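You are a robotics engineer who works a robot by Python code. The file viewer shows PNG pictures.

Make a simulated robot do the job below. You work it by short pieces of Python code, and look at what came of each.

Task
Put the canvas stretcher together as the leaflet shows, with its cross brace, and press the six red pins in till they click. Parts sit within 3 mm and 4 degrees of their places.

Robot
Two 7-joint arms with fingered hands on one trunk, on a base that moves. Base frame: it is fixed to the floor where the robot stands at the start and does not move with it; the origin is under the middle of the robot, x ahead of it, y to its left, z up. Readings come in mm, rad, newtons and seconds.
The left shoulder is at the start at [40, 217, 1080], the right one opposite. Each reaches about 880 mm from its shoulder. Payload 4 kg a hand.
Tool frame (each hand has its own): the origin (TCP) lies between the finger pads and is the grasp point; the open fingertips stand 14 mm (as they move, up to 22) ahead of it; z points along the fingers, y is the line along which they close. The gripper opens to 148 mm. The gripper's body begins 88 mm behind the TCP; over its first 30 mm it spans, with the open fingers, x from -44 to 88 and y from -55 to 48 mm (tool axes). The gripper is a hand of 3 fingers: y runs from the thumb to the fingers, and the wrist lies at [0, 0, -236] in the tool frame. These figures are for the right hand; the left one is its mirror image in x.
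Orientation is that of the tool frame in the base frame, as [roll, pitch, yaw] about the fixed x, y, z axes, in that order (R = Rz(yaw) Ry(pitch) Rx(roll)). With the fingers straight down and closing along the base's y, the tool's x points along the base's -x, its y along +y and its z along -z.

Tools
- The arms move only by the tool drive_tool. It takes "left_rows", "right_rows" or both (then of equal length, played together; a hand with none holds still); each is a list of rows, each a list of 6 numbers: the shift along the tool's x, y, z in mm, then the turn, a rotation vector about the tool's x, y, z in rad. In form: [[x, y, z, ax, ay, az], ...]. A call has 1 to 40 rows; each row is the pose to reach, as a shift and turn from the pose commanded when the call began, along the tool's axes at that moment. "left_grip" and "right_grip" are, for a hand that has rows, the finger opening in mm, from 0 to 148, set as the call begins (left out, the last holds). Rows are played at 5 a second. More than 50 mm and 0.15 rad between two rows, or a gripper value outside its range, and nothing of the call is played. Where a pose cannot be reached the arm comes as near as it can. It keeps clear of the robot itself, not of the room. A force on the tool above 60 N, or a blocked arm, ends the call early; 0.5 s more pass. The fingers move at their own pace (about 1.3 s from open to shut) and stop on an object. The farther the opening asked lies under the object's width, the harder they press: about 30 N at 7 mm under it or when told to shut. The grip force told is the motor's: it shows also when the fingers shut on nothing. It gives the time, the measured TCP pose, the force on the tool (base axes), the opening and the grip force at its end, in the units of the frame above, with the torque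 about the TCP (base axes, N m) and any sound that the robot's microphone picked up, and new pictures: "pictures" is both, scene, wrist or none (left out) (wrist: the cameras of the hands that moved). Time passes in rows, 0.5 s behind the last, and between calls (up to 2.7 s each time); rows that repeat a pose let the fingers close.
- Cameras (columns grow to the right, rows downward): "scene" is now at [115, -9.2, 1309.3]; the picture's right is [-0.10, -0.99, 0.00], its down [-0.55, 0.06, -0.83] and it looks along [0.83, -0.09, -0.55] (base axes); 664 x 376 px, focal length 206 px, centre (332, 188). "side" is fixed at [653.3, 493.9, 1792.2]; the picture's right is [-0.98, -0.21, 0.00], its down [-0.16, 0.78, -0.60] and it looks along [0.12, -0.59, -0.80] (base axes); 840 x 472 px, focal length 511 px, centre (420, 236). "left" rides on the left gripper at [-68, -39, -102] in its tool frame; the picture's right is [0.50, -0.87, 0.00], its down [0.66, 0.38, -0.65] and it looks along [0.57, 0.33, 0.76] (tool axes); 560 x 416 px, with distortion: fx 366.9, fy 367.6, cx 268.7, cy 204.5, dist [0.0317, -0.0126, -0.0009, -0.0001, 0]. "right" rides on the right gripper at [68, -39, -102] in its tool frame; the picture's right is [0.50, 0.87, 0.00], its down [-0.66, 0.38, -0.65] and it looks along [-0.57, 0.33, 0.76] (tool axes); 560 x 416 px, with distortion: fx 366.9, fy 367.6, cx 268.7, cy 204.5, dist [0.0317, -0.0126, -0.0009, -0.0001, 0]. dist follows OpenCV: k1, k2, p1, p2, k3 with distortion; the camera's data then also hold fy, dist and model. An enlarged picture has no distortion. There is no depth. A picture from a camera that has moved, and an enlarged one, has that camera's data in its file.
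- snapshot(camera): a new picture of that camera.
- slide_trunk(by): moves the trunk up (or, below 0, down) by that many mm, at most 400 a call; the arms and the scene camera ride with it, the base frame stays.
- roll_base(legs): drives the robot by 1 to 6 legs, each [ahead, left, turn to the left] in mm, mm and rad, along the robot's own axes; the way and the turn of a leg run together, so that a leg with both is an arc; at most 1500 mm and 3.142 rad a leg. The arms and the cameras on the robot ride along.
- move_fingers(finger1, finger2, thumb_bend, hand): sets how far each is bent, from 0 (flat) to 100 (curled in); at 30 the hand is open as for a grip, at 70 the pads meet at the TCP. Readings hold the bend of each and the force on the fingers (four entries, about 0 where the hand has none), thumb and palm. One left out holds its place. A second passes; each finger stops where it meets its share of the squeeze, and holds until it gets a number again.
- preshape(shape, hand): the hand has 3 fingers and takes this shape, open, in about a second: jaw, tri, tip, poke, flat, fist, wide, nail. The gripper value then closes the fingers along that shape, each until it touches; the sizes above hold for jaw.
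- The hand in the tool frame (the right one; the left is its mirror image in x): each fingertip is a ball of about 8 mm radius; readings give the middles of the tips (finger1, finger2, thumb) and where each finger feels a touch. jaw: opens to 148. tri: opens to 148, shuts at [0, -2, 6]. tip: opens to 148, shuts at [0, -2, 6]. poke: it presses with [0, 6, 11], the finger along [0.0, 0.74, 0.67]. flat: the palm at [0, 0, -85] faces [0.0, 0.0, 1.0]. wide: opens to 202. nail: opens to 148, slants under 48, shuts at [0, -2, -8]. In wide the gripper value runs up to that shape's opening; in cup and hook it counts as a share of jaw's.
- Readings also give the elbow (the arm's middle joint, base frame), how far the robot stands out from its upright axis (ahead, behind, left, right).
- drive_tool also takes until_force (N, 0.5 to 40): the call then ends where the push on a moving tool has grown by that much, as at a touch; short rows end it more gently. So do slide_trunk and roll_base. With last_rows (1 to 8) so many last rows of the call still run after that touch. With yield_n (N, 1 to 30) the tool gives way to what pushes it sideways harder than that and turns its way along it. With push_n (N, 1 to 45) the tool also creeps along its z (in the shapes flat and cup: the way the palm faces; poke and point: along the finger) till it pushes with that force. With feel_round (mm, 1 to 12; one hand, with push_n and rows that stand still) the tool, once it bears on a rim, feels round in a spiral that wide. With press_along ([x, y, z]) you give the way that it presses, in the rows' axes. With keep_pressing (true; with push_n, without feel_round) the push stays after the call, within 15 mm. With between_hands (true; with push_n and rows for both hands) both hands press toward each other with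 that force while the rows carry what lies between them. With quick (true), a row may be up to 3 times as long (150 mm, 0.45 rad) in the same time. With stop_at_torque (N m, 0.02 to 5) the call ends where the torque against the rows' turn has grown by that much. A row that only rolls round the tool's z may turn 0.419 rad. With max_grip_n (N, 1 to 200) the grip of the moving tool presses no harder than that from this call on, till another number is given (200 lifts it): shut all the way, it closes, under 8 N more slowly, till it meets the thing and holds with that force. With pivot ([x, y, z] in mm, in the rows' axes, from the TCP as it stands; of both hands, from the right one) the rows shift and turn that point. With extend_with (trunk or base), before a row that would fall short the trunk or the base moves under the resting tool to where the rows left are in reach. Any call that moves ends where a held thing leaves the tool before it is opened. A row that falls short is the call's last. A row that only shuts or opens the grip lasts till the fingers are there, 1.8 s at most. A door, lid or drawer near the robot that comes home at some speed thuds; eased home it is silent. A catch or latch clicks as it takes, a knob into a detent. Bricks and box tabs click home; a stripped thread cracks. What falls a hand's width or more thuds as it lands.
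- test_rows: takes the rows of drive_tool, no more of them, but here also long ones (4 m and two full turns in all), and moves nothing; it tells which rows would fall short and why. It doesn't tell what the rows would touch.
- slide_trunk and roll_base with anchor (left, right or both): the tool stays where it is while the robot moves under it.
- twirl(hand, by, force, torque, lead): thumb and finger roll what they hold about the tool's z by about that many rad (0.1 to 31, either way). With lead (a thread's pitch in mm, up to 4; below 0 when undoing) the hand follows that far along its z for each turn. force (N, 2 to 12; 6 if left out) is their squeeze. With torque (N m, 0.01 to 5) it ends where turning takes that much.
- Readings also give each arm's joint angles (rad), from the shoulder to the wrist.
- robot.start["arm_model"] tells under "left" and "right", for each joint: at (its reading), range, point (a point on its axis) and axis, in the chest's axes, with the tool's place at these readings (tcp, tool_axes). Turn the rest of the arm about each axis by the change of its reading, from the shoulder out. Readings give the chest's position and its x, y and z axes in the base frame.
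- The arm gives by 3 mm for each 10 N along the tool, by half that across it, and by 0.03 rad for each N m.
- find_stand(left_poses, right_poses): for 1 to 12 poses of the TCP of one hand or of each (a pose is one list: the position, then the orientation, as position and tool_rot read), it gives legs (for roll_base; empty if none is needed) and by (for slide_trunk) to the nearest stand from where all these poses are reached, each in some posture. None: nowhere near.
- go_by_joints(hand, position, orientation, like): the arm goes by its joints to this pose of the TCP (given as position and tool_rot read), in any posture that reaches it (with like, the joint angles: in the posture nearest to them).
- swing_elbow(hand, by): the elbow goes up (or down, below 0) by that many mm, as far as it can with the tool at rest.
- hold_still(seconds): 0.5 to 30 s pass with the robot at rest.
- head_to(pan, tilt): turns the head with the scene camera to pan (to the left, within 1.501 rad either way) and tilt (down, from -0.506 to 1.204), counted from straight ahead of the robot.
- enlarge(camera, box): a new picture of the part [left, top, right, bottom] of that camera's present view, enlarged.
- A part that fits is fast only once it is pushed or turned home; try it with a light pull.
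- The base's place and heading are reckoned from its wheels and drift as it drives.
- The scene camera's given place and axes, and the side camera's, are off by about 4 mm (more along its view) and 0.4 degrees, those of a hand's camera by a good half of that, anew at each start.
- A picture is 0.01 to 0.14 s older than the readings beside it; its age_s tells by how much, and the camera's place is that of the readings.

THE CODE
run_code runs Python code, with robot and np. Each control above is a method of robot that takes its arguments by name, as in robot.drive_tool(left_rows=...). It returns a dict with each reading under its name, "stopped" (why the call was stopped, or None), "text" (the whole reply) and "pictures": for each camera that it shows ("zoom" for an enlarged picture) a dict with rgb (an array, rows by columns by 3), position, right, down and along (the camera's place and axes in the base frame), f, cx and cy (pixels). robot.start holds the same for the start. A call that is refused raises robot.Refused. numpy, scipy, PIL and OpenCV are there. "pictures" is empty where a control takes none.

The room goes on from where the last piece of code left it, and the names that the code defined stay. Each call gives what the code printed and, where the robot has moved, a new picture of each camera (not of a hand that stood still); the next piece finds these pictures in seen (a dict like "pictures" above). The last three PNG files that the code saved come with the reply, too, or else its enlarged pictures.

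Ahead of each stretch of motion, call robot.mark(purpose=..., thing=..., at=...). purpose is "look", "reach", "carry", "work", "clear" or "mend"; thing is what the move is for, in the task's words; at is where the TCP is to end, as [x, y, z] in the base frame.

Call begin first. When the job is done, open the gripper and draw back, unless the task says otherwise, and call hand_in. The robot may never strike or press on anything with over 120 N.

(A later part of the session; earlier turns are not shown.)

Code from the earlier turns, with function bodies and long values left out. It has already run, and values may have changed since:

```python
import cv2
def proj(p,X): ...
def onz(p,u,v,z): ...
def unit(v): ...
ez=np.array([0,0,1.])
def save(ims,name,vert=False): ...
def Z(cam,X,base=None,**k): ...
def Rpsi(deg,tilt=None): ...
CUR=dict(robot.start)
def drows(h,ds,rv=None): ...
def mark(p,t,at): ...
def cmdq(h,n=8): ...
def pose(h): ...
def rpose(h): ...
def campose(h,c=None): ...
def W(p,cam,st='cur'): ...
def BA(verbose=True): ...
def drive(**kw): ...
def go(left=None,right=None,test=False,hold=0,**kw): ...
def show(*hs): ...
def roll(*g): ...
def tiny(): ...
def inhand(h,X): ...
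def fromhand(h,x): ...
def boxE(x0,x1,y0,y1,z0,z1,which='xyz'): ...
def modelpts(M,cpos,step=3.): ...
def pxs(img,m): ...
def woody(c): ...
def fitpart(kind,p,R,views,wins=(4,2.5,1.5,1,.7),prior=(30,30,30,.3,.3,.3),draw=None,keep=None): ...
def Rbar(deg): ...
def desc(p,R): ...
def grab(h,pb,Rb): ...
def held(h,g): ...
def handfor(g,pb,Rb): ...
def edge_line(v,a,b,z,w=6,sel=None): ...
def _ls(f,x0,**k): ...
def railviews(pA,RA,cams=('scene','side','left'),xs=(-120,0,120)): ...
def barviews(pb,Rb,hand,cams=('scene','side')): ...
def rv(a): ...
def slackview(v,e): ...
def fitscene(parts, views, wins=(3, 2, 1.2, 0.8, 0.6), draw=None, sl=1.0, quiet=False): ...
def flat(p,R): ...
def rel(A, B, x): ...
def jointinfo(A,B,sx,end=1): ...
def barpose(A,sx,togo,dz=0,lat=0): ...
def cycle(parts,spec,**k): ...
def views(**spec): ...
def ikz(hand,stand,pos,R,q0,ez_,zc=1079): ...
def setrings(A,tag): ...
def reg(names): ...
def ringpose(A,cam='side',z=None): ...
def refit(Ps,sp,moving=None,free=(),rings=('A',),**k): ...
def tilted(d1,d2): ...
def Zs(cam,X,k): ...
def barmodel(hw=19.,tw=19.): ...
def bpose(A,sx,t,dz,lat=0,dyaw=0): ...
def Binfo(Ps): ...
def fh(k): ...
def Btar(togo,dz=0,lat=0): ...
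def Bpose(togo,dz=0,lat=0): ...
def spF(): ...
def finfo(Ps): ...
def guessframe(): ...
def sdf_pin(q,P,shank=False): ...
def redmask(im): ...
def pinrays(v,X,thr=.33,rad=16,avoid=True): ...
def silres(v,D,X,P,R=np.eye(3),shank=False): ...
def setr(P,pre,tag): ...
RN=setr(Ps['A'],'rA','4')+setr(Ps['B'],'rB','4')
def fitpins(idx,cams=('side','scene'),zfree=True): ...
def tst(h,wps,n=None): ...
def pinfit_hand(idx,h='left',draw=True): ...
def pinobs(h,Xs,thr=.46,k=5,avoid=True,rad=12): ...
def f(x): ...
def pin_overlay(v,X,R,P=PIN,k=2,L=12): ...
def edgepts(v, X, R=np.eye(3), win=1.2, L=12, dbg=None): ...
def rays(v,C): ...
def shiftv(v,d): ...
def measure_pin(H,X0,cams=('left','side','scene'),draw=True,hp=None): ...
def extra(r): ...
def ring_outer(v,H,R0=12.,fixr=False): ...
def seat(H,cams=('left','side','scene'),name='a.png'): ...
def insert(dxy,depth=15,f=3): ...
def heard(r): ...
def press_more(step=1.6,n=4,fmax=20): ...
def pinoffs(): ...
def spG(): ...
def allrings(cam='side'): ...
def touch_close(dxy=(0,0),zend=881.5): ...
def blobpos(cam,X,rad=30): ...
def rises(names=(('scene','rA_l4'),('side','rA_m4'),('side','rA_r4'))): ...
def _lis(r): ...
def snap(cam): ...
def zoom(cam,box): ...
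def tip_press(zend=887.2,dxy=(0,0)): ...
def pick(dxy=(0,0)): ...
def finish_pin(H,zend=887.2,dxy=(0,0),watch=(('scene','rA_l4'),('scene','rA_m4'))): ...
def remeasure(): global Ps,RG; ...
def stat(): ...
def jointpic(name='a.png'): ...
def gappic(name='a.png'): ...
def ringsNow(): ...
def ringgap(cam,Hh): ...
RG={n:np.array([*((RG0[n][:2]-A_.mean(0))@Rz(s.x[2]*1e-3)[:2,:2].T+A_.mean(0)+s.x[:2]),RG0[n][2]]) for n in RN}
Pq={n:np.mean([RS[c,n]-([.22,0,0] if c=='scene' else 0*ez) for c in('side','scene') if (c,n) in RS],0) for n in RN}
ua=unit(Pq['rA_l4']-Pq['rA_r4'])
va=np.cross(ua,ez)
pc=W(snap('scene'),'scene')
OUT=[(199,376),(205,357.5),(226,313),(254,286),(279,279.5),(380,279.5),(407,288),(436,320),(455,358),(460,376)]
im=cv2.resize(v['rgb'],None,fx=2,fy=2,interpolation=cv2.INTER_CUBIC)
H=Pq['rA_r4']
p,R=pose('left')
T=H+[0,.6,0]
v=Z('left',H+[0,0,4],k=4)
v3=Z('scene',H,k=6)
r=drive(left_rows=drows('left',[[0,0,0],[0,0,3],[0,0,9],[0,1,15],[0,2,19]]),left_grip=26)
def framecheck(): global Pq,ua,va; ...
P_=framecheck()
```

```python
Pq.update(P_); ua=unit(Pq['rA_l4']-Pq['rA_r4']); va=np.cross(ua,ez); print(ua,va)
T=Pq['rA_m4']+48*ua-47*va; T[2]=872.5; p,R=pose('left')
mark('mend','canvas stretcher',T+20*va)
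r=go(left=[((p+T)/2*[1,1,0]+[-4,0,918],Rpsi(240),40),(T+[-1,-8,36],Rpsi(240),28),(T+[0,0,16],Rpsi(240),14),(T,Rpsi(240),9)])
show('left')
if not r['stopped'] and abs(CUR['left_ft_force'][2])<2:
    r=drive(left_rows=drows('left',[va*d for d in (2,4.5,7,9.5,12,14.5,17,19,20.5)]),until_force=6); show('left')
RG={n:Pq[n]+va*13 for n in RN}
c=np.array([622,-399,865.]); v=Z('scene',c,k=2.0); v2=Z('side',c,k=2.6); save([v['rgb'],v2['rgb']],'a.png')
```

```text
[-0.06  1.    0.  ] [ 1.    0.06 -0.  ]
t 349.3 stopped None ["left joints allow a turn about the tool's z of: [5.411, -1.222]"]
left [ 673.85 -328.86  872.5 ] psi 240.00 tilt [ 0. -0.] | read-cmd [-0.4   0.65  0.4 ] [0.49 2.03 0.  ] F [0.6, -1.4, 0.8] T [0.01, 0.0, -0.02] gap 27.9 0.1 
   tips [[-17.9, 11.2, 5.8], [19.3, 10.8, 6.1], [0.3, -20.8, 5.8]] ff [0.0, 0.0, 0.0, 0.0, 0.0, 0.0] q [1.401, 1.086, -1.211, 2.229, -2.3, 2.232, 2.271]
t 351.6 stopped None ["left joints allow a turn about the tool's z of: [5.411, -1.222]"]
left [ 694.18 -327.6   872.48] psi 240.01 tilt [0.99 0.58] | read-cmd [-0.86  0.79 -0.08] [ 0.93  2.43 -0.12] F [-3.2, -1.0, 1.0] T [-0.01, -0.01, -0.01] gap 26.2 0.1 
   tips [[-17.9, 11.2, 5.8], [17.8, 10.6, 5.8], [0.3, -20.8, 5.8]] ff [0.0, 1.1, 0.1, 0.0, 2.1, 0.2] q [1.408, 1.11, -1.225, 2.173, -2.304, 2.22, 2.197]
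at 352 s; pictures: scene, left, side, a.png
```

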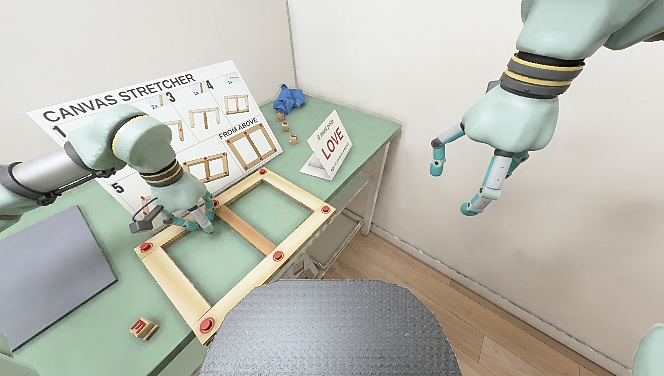

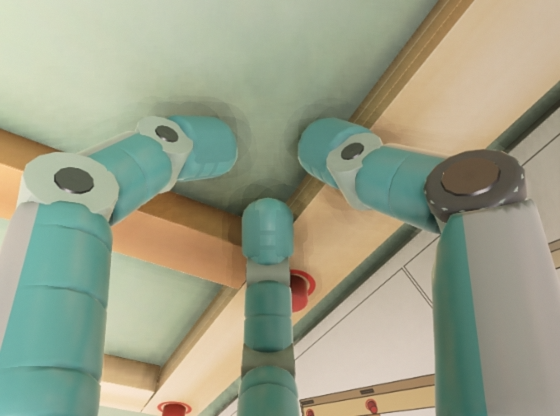

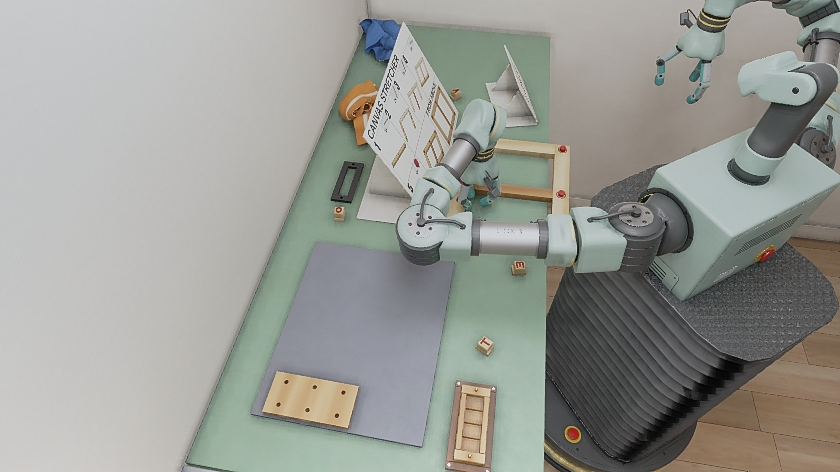

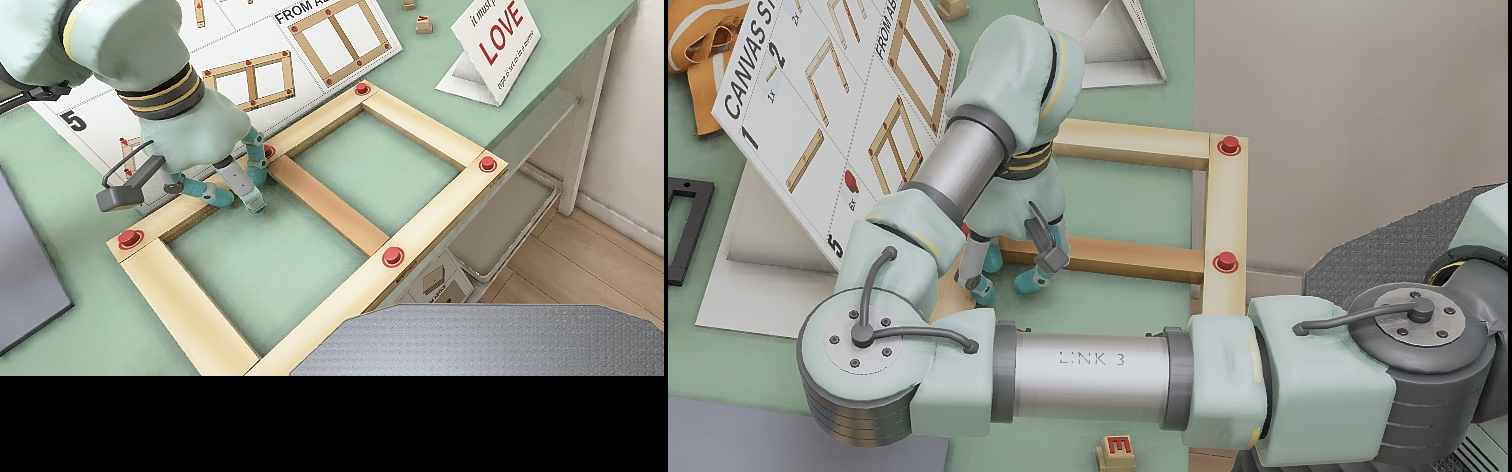

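```python
p,R=pose('left'); E_=np.array([700,-215,985.])
mark('clear','canvas stretcher',E_)
r=go(left=[(p-6*va+[0,0,2],None,5),(p-9*va+[0,1,20],None,14),(p-9*va+[0,6,42],None,20)]); show('left')
wp=[(E_,Rpsi(232),30)]
r=go(left=wp,left_grip=80,max_grip_n=200); show('left')
pc=W(snap('scene'),'scene')
def redblobs(p):
    m=(redmask(p['rgb'])>.35).astype(np.uint8); n,l,st,ce=cv2.connectedComponentsWithStats(m); return [(ce[k]+.5,st[k,4]) for k in range(1,n) if st[k,4]>8]
for n in RN:
    v=Z('scene',RG[n],k=6); c=[onz(v,*u,873.5) for u,a in redblobs(v) if a>300]; c=[x for x in c if np.linalg.norm(x[:2]-RG[n][:2])<28]
    if c: RG[n]=np.array([*np.mean(c,0)[:2],RG[n][2]])
    print(n,RG[n],len(c))
P_=framecheck()
c=np.array([622,-390,865.]); v=Z('scene',c,k=1.8); v2=Z('side',c,k=2.6); save([v['rgb'],v2['rgb']],'a.png')
```

```text
t 353.2 stopped None ["left joints allow a turn about the tool's z of: [5.411, -1.222]"]
left [ 685.2  -322.14  914.48] psi 240.01 tilt [0.99 0.58] | read-cmd [ 0.72  0.59 -1.38] [-0.09  3.02 -0.12] F [-0.3, 0.2, 0.3] T [0.03, -0.04, -0.03] gap 24.7 0.0 
   tips [[-17.9, 11.2, 5.8], [18.8, 9.9, 6.0], [0.3, -20.8, 5.8]] ff [0.0, 0.0, 0.1, 0.0, 0.1, 0.0] q [1.515, 1.105, -1.206, 2.19, -2.264, 2.325, 2.175]
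t 355.6 stopped None ["left joints allow a turn about the tool's z of: [4.712, -1.396]"]
left [ 700. -215.  985.] psi 232.00 tilt [-0.  0.] | read-cmd [ 0.31  1.76 -0.1 ] [-3.01  3.61  1.63] F [-1.3, -0.7, -0.5] T [0.02, 0.0, -0.01] gap 79.4 0.1 
   tips [[-40.8, 23.2, 5.7], [41.1, 24.0, 6.0], [0.8, -48.4, 6.0]] ff [0.0, 0.0, 0.0, 0.0, 0.1, 0.0] q [1.799, 1.388, -1.243, 2.227, -2.227, 2.581, 1.674]
rA_l4 [ 728.41 -215.83  868.93] 1
rA_m4 [ 731.56 -373.85  868.93] 1
rA_r4 [ 734.84 -531.79  868.93] 1
rB_l4 [ 487.09 -228.07  868.75] 1
rB_m4 [ 490.19 -385.66  868.75] 1
rB_r4 [ 493.7  -543.58  868.75] 1
{'rA_l4': [16.85, -0.32], 'rA_m4': [10.35, -0.57], 'rA_r4': [3.65, -0.9], 'rB_l4': [15.51, 3.86], 'rB_m4': [9.01, 3.49], 'rB_r4': [2.55, 3.15]}
at 356 s; pictures: scene, left, side, a.png
```

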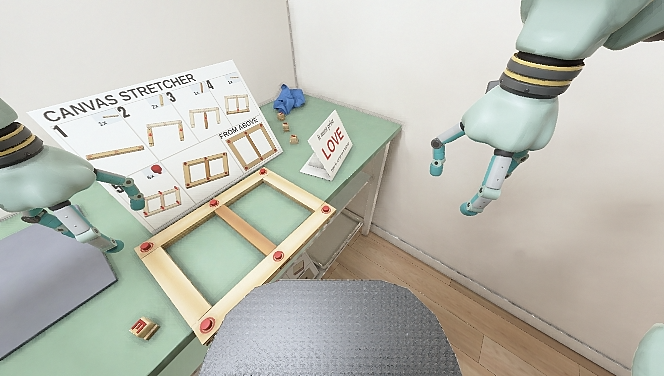

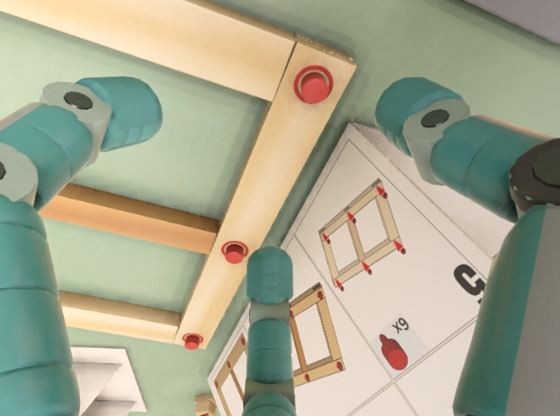

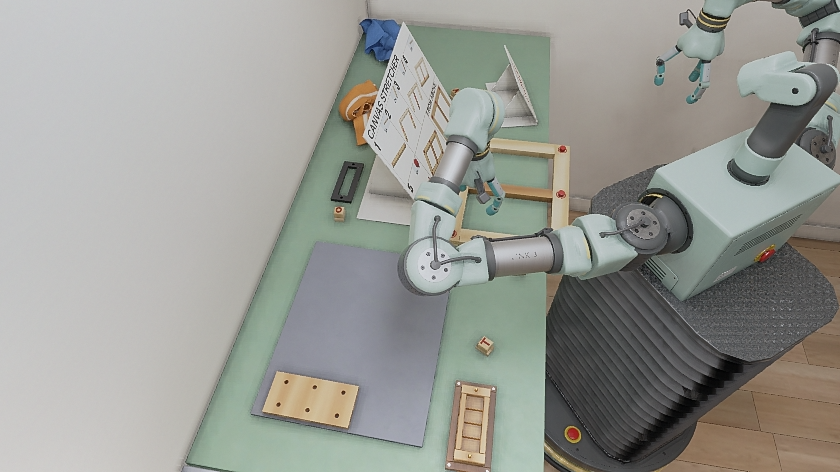

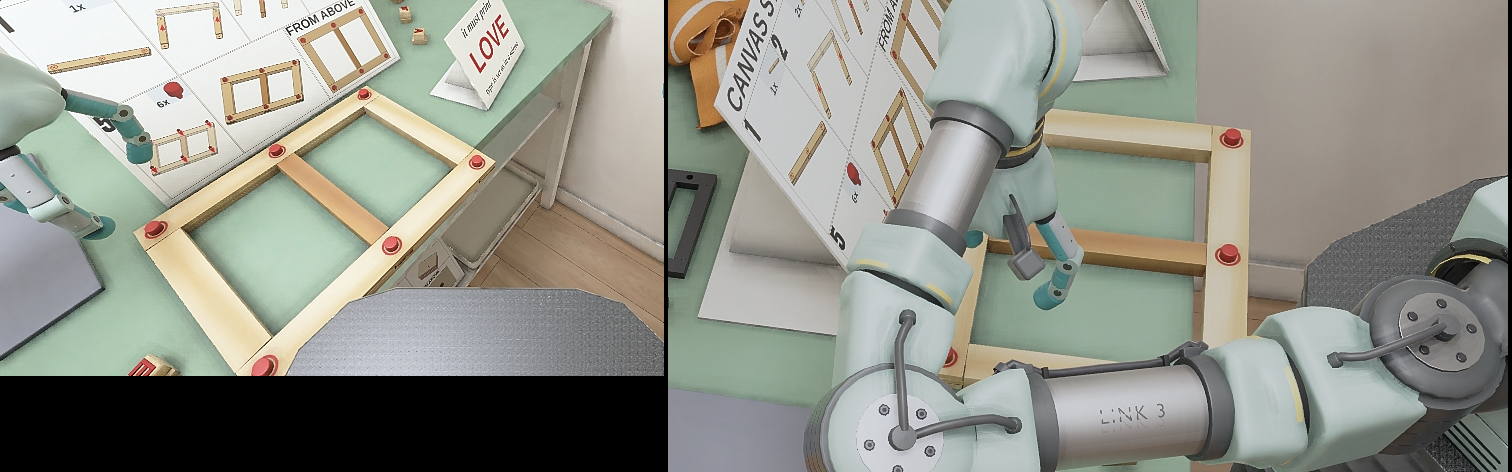

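```python
def square():
    global Pq,ua,va,RG
    for it in range(2):
        P_=framecheck(); RG.update(P_)
    Pq.update(P_); ua=unit(Pq['rA_l4']-Pq['rA_r4']); va=np.cross(ua,ez); ub=unit(Pq['rB_l4']-Pq['rB_r4'])
    print('yaw A %.2f B %.2f'%(np.degrees(np.arctan2(ua[1],ua[0])),np.degrees(np.arctan2(ub[1],ub[0]))))
    for s_ in 'lmr': d=Pq['rB_%s4'%s_]-Pq['rA_%s4'%s_]; print(s_,'spacing %.2f  B lateral (to the left) %.2f'%(-d@va,d@ua))
    print('diagonals %.2f %.2f'%(np.linalg.norm(Pq['rA_l4']-Pq['rB_r4']),np.linalg.norm(Pq['rA_r4']-Pq['rB_l4'])),list(P_))
square(); print(Pq); tiny()
```

```text
{'rA_l4': [16.86, -0.32], 'rA_m4': [10.36, -0.58], 'rA_r4': [3.66, -0.91], 'rB_l4': [15.51, 3.87], 'rB_m4': [9.0, 3.49], 'rB_r4': [2.55, 3.15]}
{'rA_l4': [16.84, -0.31], 'rA_m4': [10.32, -0.54], 'rA_r4': [3.69, -0.9], 'rB_l4': [15.49, 3.85], 'rB_m4': [9.0, 3.5], 'rB_r4': [2.57, 3.19]}
yaw A 91.10 B 91.14
l spacing 242.24  B lateral (to the left) -7.47
m spacing 242.13  B lateral (to the left) -7.45
r spacing 242.04  B lateral (to the left) -7.50
diagonals 405.53 393.74 ['rA_l4', 'rA_m4', 'rA_r4', 'rB_l4', 'rB_m4', 'rB_r4']
{'rA_l4': array([ 730.93, -215.56,  868.93]), 'rA_m4': array([ 733.99, -374.46,  868.93]), 'rA_r4': array([ 737.04, -533.37,  868.93]), 'rB_l4': array([ 488.87, -227.68,  868.75]), 'rB_m4': array([ 492.05, -386.57,  868.75]), 'rB_r4': array([ 495.19, -545.52,  868.75])}
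at 356 s; pictures: t.png
```

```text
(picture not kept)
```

```python
T=Pq['rA_l4']+(19+22.5)*ua; T[2]=872.5; p,R=pose('left')
mark('mend','canvas stretcher',T-12*ua)
r=go(left=[(T+[-6,3,55],Rpsi(258),30),(T+[0,2,22],Rpsi(268),18),(T,Rpsi(270),9)],left_grip=12)
show('left')
def skew(names=('m','r')):
    P_={}
    for n in RN:
        for cam in ('scene',):
            rr=ring_outer(Z(cam,RG[n],k=6),RG[n],R0=11.85)
            if rr is not None and rr[3]>=45 and rr[2]<.15: P_[n]=rr[0]
    RG.update(P_); u_=unit(P_['rB_m4']-P_['rB_r4']) if 'rB_l4' not in P_ else unit(P_['rB_l4']-P_['rB_r4'])
    out=[(P_['rB_%s4'%s]-P_['rA_%s4'%s])@u_ for s in 'lmr' if 'rA_%s4'%s in P_ and 'rB_%s4'%s in P_]
    print('skew',np.round(out,2),{n:np.round(P_[n][:2]-Pq[n][:2],1).tolist() for n in P_}); return np.mean(out)
k0=skew()
if not r['stopped'] and abs(CUR['left_ft_force'][2])<2:
    r=drive(left_rows=drows('left',[-ua*d for d in (2,4,6,8,9.3)]),until_force=6); show('left')
    for n in RN[:3]: RG[n]=RG[n]-ua*4
    k1=skew()
tiny()
```

```text
t 357.9 stopped None ["left joints allow a turn about the tool's z of: [5.411, -0.524]"]
left [ 730.13 -174.06  872.5 ] psi 270.00 tilt [-0. -0.] | read-cmd [ 0.08  0.14 -1.5 ] [1.59 3.   0.4 ] F [-0.6, -0.5, -0.1] T [0.02, 0.01, -0.02] gap 11.5 0.0 
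   tips [[-11.8, 7.5, 5.6], [12.2, 6.9, 6.0], [-0.1, -14.2, 5.6]] ff [0.1, 0.0, 0.0, 0.0, 0.1, 0.0] q [1.511, 1.602, -1.367, 2.272, -2.175, 2.07, 2.431]
skew [-7.37 -7.34 -7.35] {'rA_l4': [0.4, 0.2], 'rA_m4': [0.4, 0.1], 'rA_r4': [0.3, -0.0], 'rB_l4': [0.3, 0.1], 'rB_m4': [0.2, 0.1], 'rB_r4': [0.3, 0.0]}
t 359.4 stopped None ["left joints allow a turn about the tool's z of: [5.411, -0.524]"]
left [ 730.4  -183.08  872.15] psi 270.15 tilt [-0.96  1.2 ] | read-cmd [1.17 1.19 1.55] [ 0.39  2.05 -2.26] F [0.6, 1.5, -0.9] T [0.01, 0.0, -0.01] gap 11.6 0.1 
   tips [[-11.8, 7.5, 5.6], [12.5, 5.9, 5.6], [-0.1, -14.2, 5.6]] ff [0.3, 0.6, 0.1, 0.1, 0.0, 0.0] q [1.51, 1.574, -1.361, 2.264, -2.178, 2.077, 2.447]
skew [-6.5  -6.48 -6.52] {'rA_l4': [0.5, -0.9], 'rA_m4': [0.4, -0.9], 'rA_r4': [0.4, -0.9], 'rB_l4': [0.4, 0.1], 'rB_m4': [0.3, -0.0], 'rB_r4': [0.3, -0.0]}
at 359 s; pictures: scene, left, side, t.png
```

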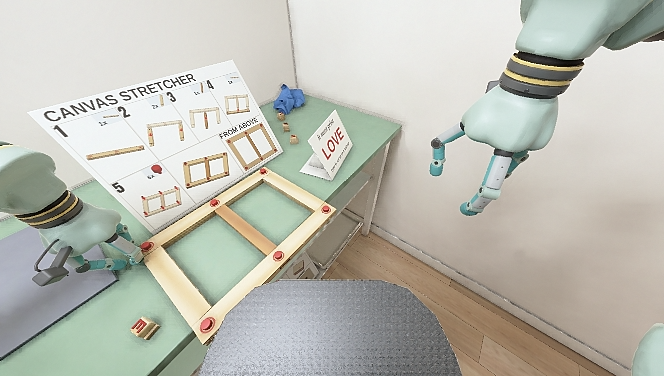

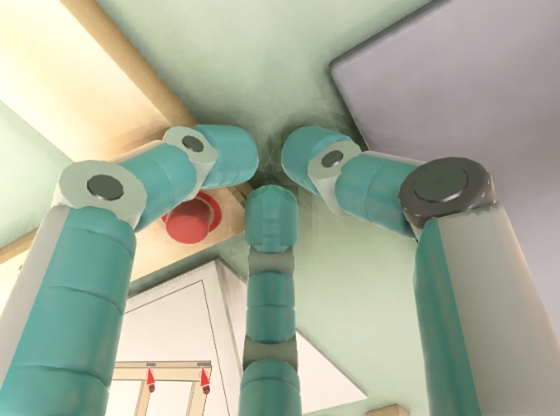

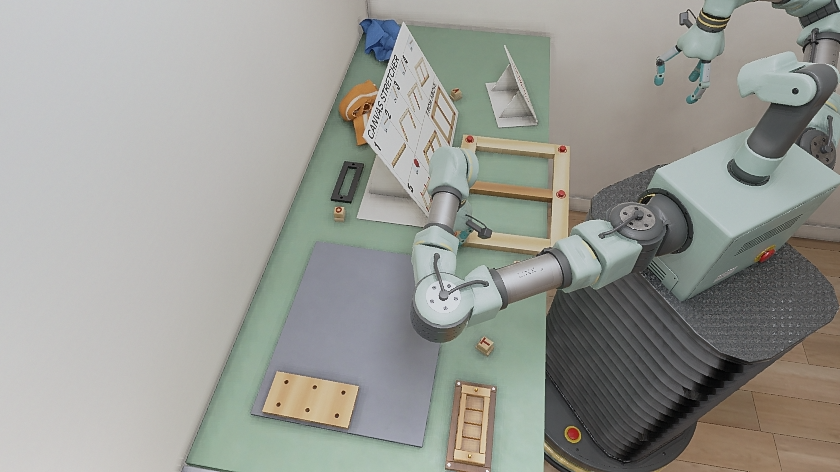

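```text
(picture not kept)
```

```python
k=k1
for it in range(4):
    if k>-.5: break
    d=-k-(.9 if k<-3 else .15); n=max(1,int(np.ceil(d/2)))
    r=drive(left_rows=drows('left',[-ua*d*(j+1)/n for j in range(n)]))
    for nm in RN[:3]: RG[nm]=RG[nm]-ua*d
    print(pose('left')[0],CUR['left_ft_force']); k=skew()
    if r['stopped'] or CUR['left_ft_force'][1]>6: break
tiny()
```

```text
t 360.5 stopped None ["left joints allow a turn about the tool's z of: [5.411, -0.524]"]
[ 730.51 -188.68  872.15] [-0.6, 0.8, 1.8]
skew [0.14 0.72 0.67] {'rA_l4': [-0.2, -6.9], 'rA_m4': [0.0, -7.5], 'rA_r4': [0.1, -7.5], 'rB_l4': [0.3, 0.9], 'rB_m4': [0.1, 0.8], 'rB_r4': [-0.0, 0.8]}
at 361 s; pictures: scene, left, side, t.png
```

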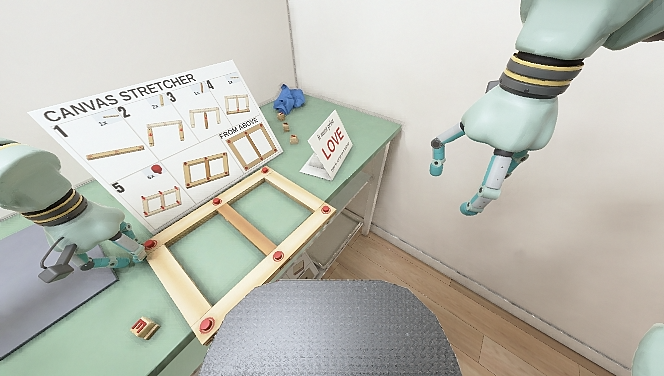

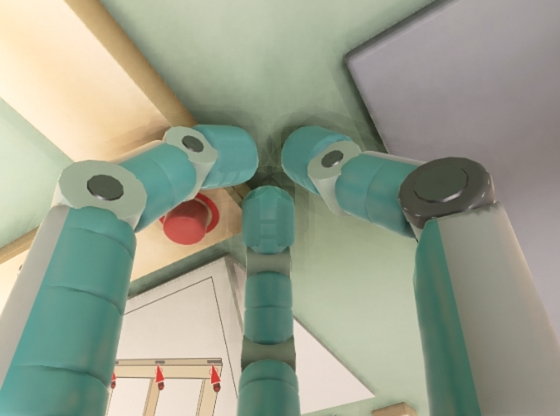

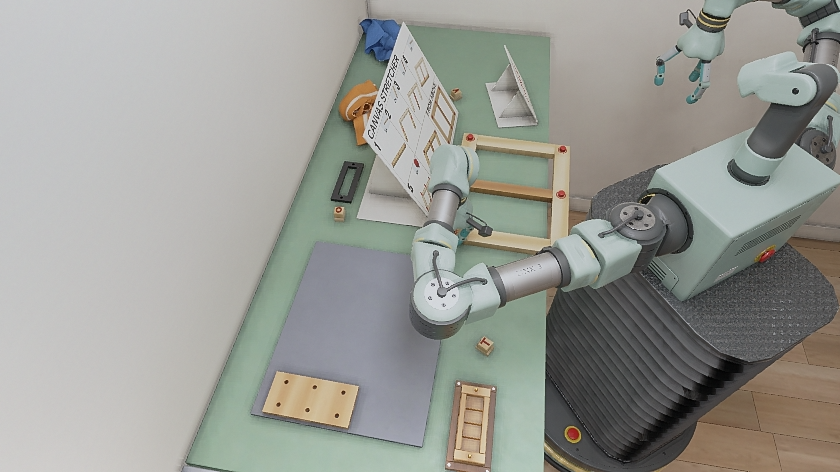

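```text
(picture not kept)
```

```python
p,R=pose('left'); E_=np.array([715,-140,975.])
mark('clear','canvas stretcher',E_)
r=go(left=[(p+6*ua+[0,0,1],None,5),(p+14*ua+[0,0,14],None,12),(p+22*ua+[-3,0,42],None,22)])
r=go(left=[(E_,Rpsi(255),26)],left_grip=80,max_grip_n=200); show('left','right')
square()
tiles=[]
for n in RN:
    for cam in ('scene','side'):
        try:
            rr=ring_outer(Z(cam,RG[n],k=6),RG[n],R0=11.85)
            if rr is None or rr[3]<50: continue
            print(n,end=' '); im=seat(rr[0],cams=(cam,),name='t.png')
            if n not in [t[0] for t in tiles]: tiles.append((n,im[0]))
        except Exception as e: print(n,cam,'err',e)
save([cv2.resize(t[1],None,fx=.7,fy=.7) for t in tiles],'a.png')
c=np.array([615,-385,865.]); v=Z('scene',c,k=1.7); v2=Z('side',c,k=2.6); save([v['rgb'],v2['rgb']],'b.png')
```

```text
t 362.2 stopped None ["left joints allow a turn about the tool's z of: [5.236, -0.698]"]
t 363.7 stopped None ["left joints allow a turn about the tool's z of: [4.712, -1.222]"]
left [ 715. -140.  975.] psi 255.00 tilt [-0.  0.] | read-cmd [ 0.98  1.8  -1.4 ] [-5.85  3.65 -2.79] F [-0.5, 0.4, -0.1] T [-0.01, 0.0, 0.02] gap 79.2 0.1 
   tips [[-41.3, 24.4, 6.0], [40.6, 24.6, 5.2], [-0.2, -47.2, 5.7]] ff [0.2, 0.1, 0.1, 0.0, 0.0, 0.1] q [1.621, 1.627, -1.065, 2.241, -2.306, 2.646, 1.782]
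right [ 257.91 -628.39 1048.52] psi 171.42 tilt [-1.27 -5.13] | read-cmd [ 0.74  1.76 -0.72] [-0.41  2.19 -1.08] F [0.5, -0.4, -1.0] T [0.03, -0.01, -0.01] gap 79.6 0.1 
   tips [[41.5, 24.0, 5.7], [-40.7, 24.5, 4.6], [0.1, -47.3, 5.9]] ff [0.0, 0.1, 0.0, 0.0, 0.0, 0.0] q [2.14, 0.864, -1.508, 2.136, -1.778, 2.224, -0.178]
{'rA_l4': [-0.16, -7.47], 'rA_m4': [-0.06, -7.57], 'rA_r4': [-0.07, -7.57], 'rB_l4': [0.18, 0.84], 'rB_m4': [-0.05, 0.73], 'rB_r4': [-0.25, 0.76]}
{'rA_l4': [-0.16, -7.47], 'rA_m4': [-0.05, -7.58], 'rA_r4': [-0.06, -7.56], 'rB_l4': [0.18, 0.84], 'rB_m4': [-0.05, 0.72], 'rB_r4': [-0.25, 0.76]}
yaw A 91.12 B 91.06
l spacing 241.74  B lateral (to the left) 0.90
m spacing 241.96  B lateral (to the left) 0.92
r spacing 242.07  B lateral (to the left) 0.89
diagonals 398.92 400.14 ['rA_l4', 'rA_m4', 'rA_r4', 'rB_l4', 'rB_m4', 'rB_r4']
rA_l4 scene ring [-0.01 -0.02  0.  ] r 11.92 e 0.07 n 70 head above rail -0.56 121
rA_m4 scene ring [-0.07  0.06  0.  ] r 11.83 e 0.09 n 70 head above rail -0.58 121
rA_r4 scene ring [ 0.06 -0.06  0.  ] r 11.83 e 0.10 n 68 head above rail -0.49 115
rB_l4 scene ring [-0. -0.  0.] r 11.96 e 0.05 n 70 head above rail -0.35 111
rB_m4 scene ring [-0.02 -0.01  0.  ] r 11.90 e 0.06 n 69 head above rail -0.47 112
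rB_m4 side ring [0.01 0.04 0.  ] r 11.84 e 0.08 n 70 head above rail -0.71 125
rB_r4 scene ring [-0.04  0.03  0.  ] r 11.87 e 0.09 n 69 head above rail -0.49 116
rB_r4 side ring [0.01 0.09 0.  ] r 11.80 e 0.09 n 69 head above rail -0.61 123
at 364 s; pictures: scene, left, side, t.png, a.png, b.png
```

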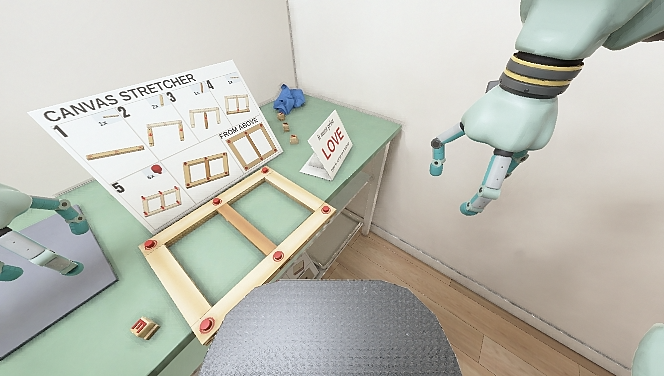

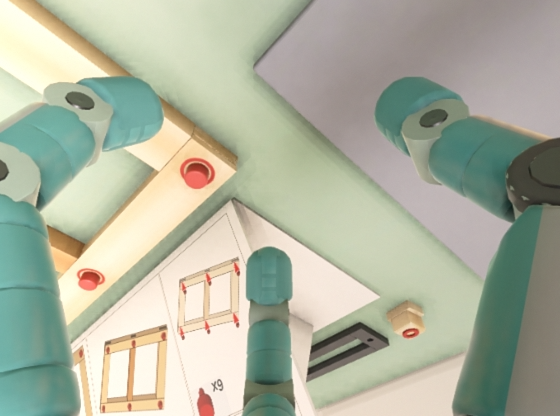

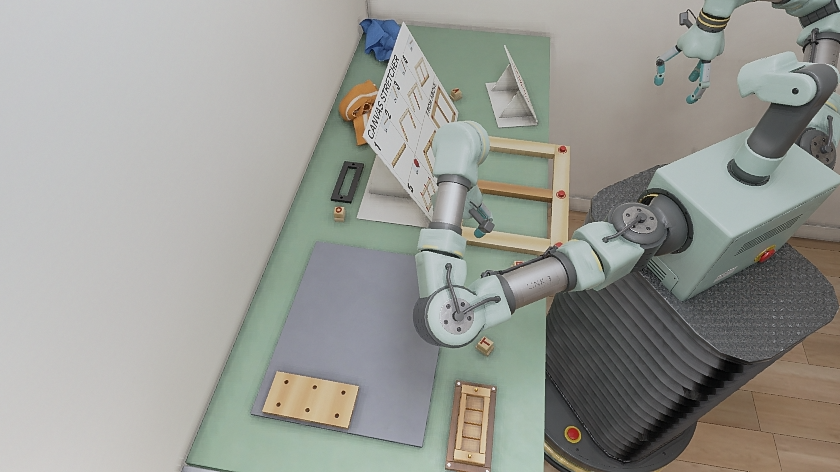

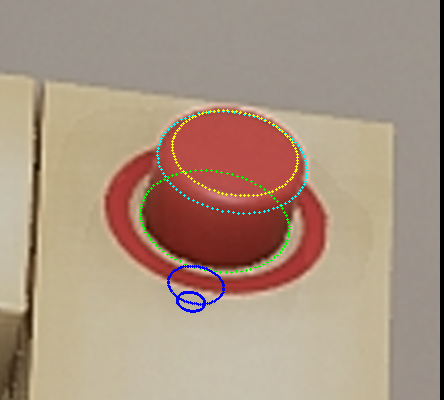

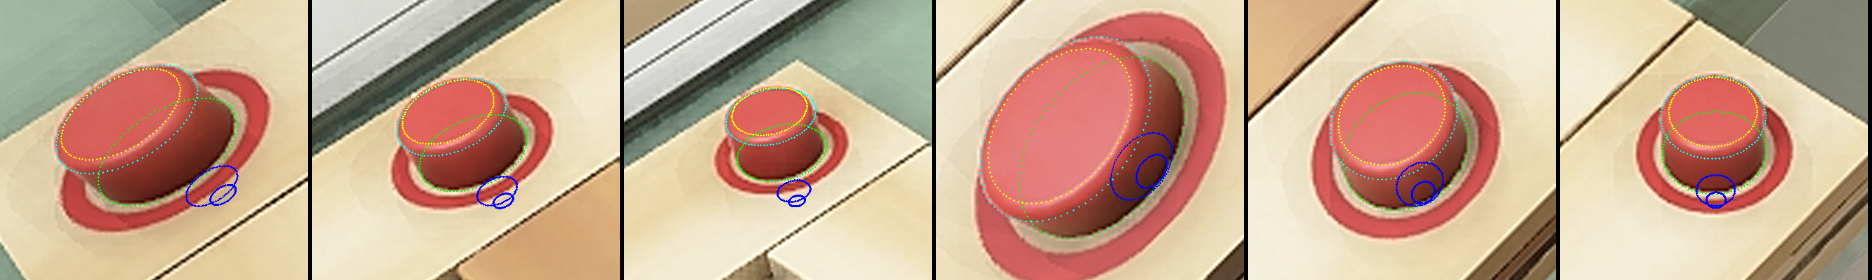

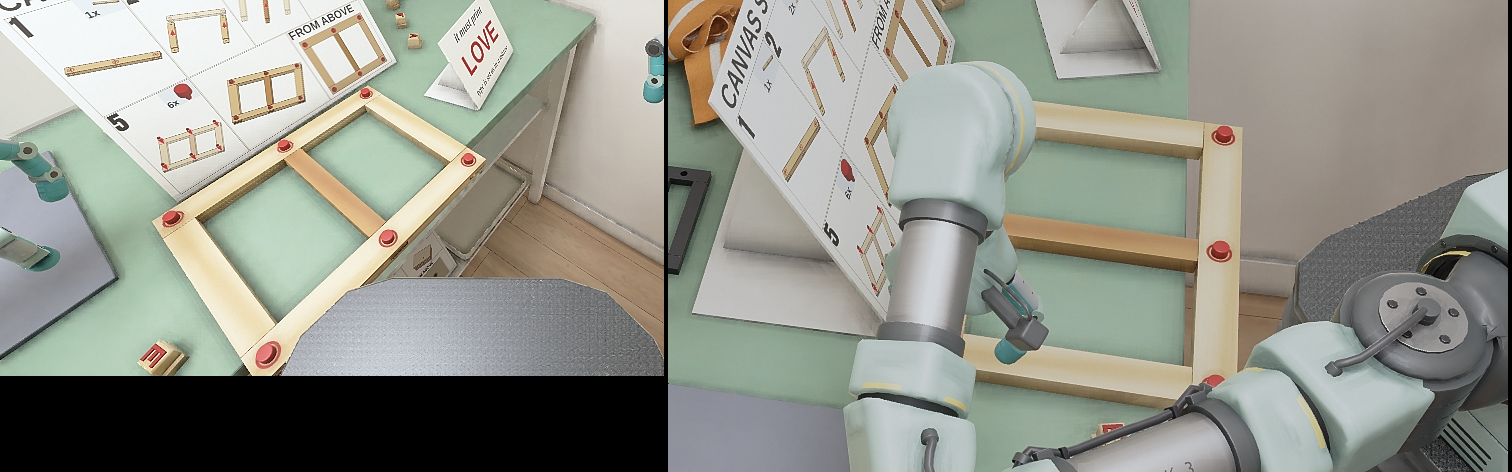

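Request:
hand_in()

```text
Handed in.
```

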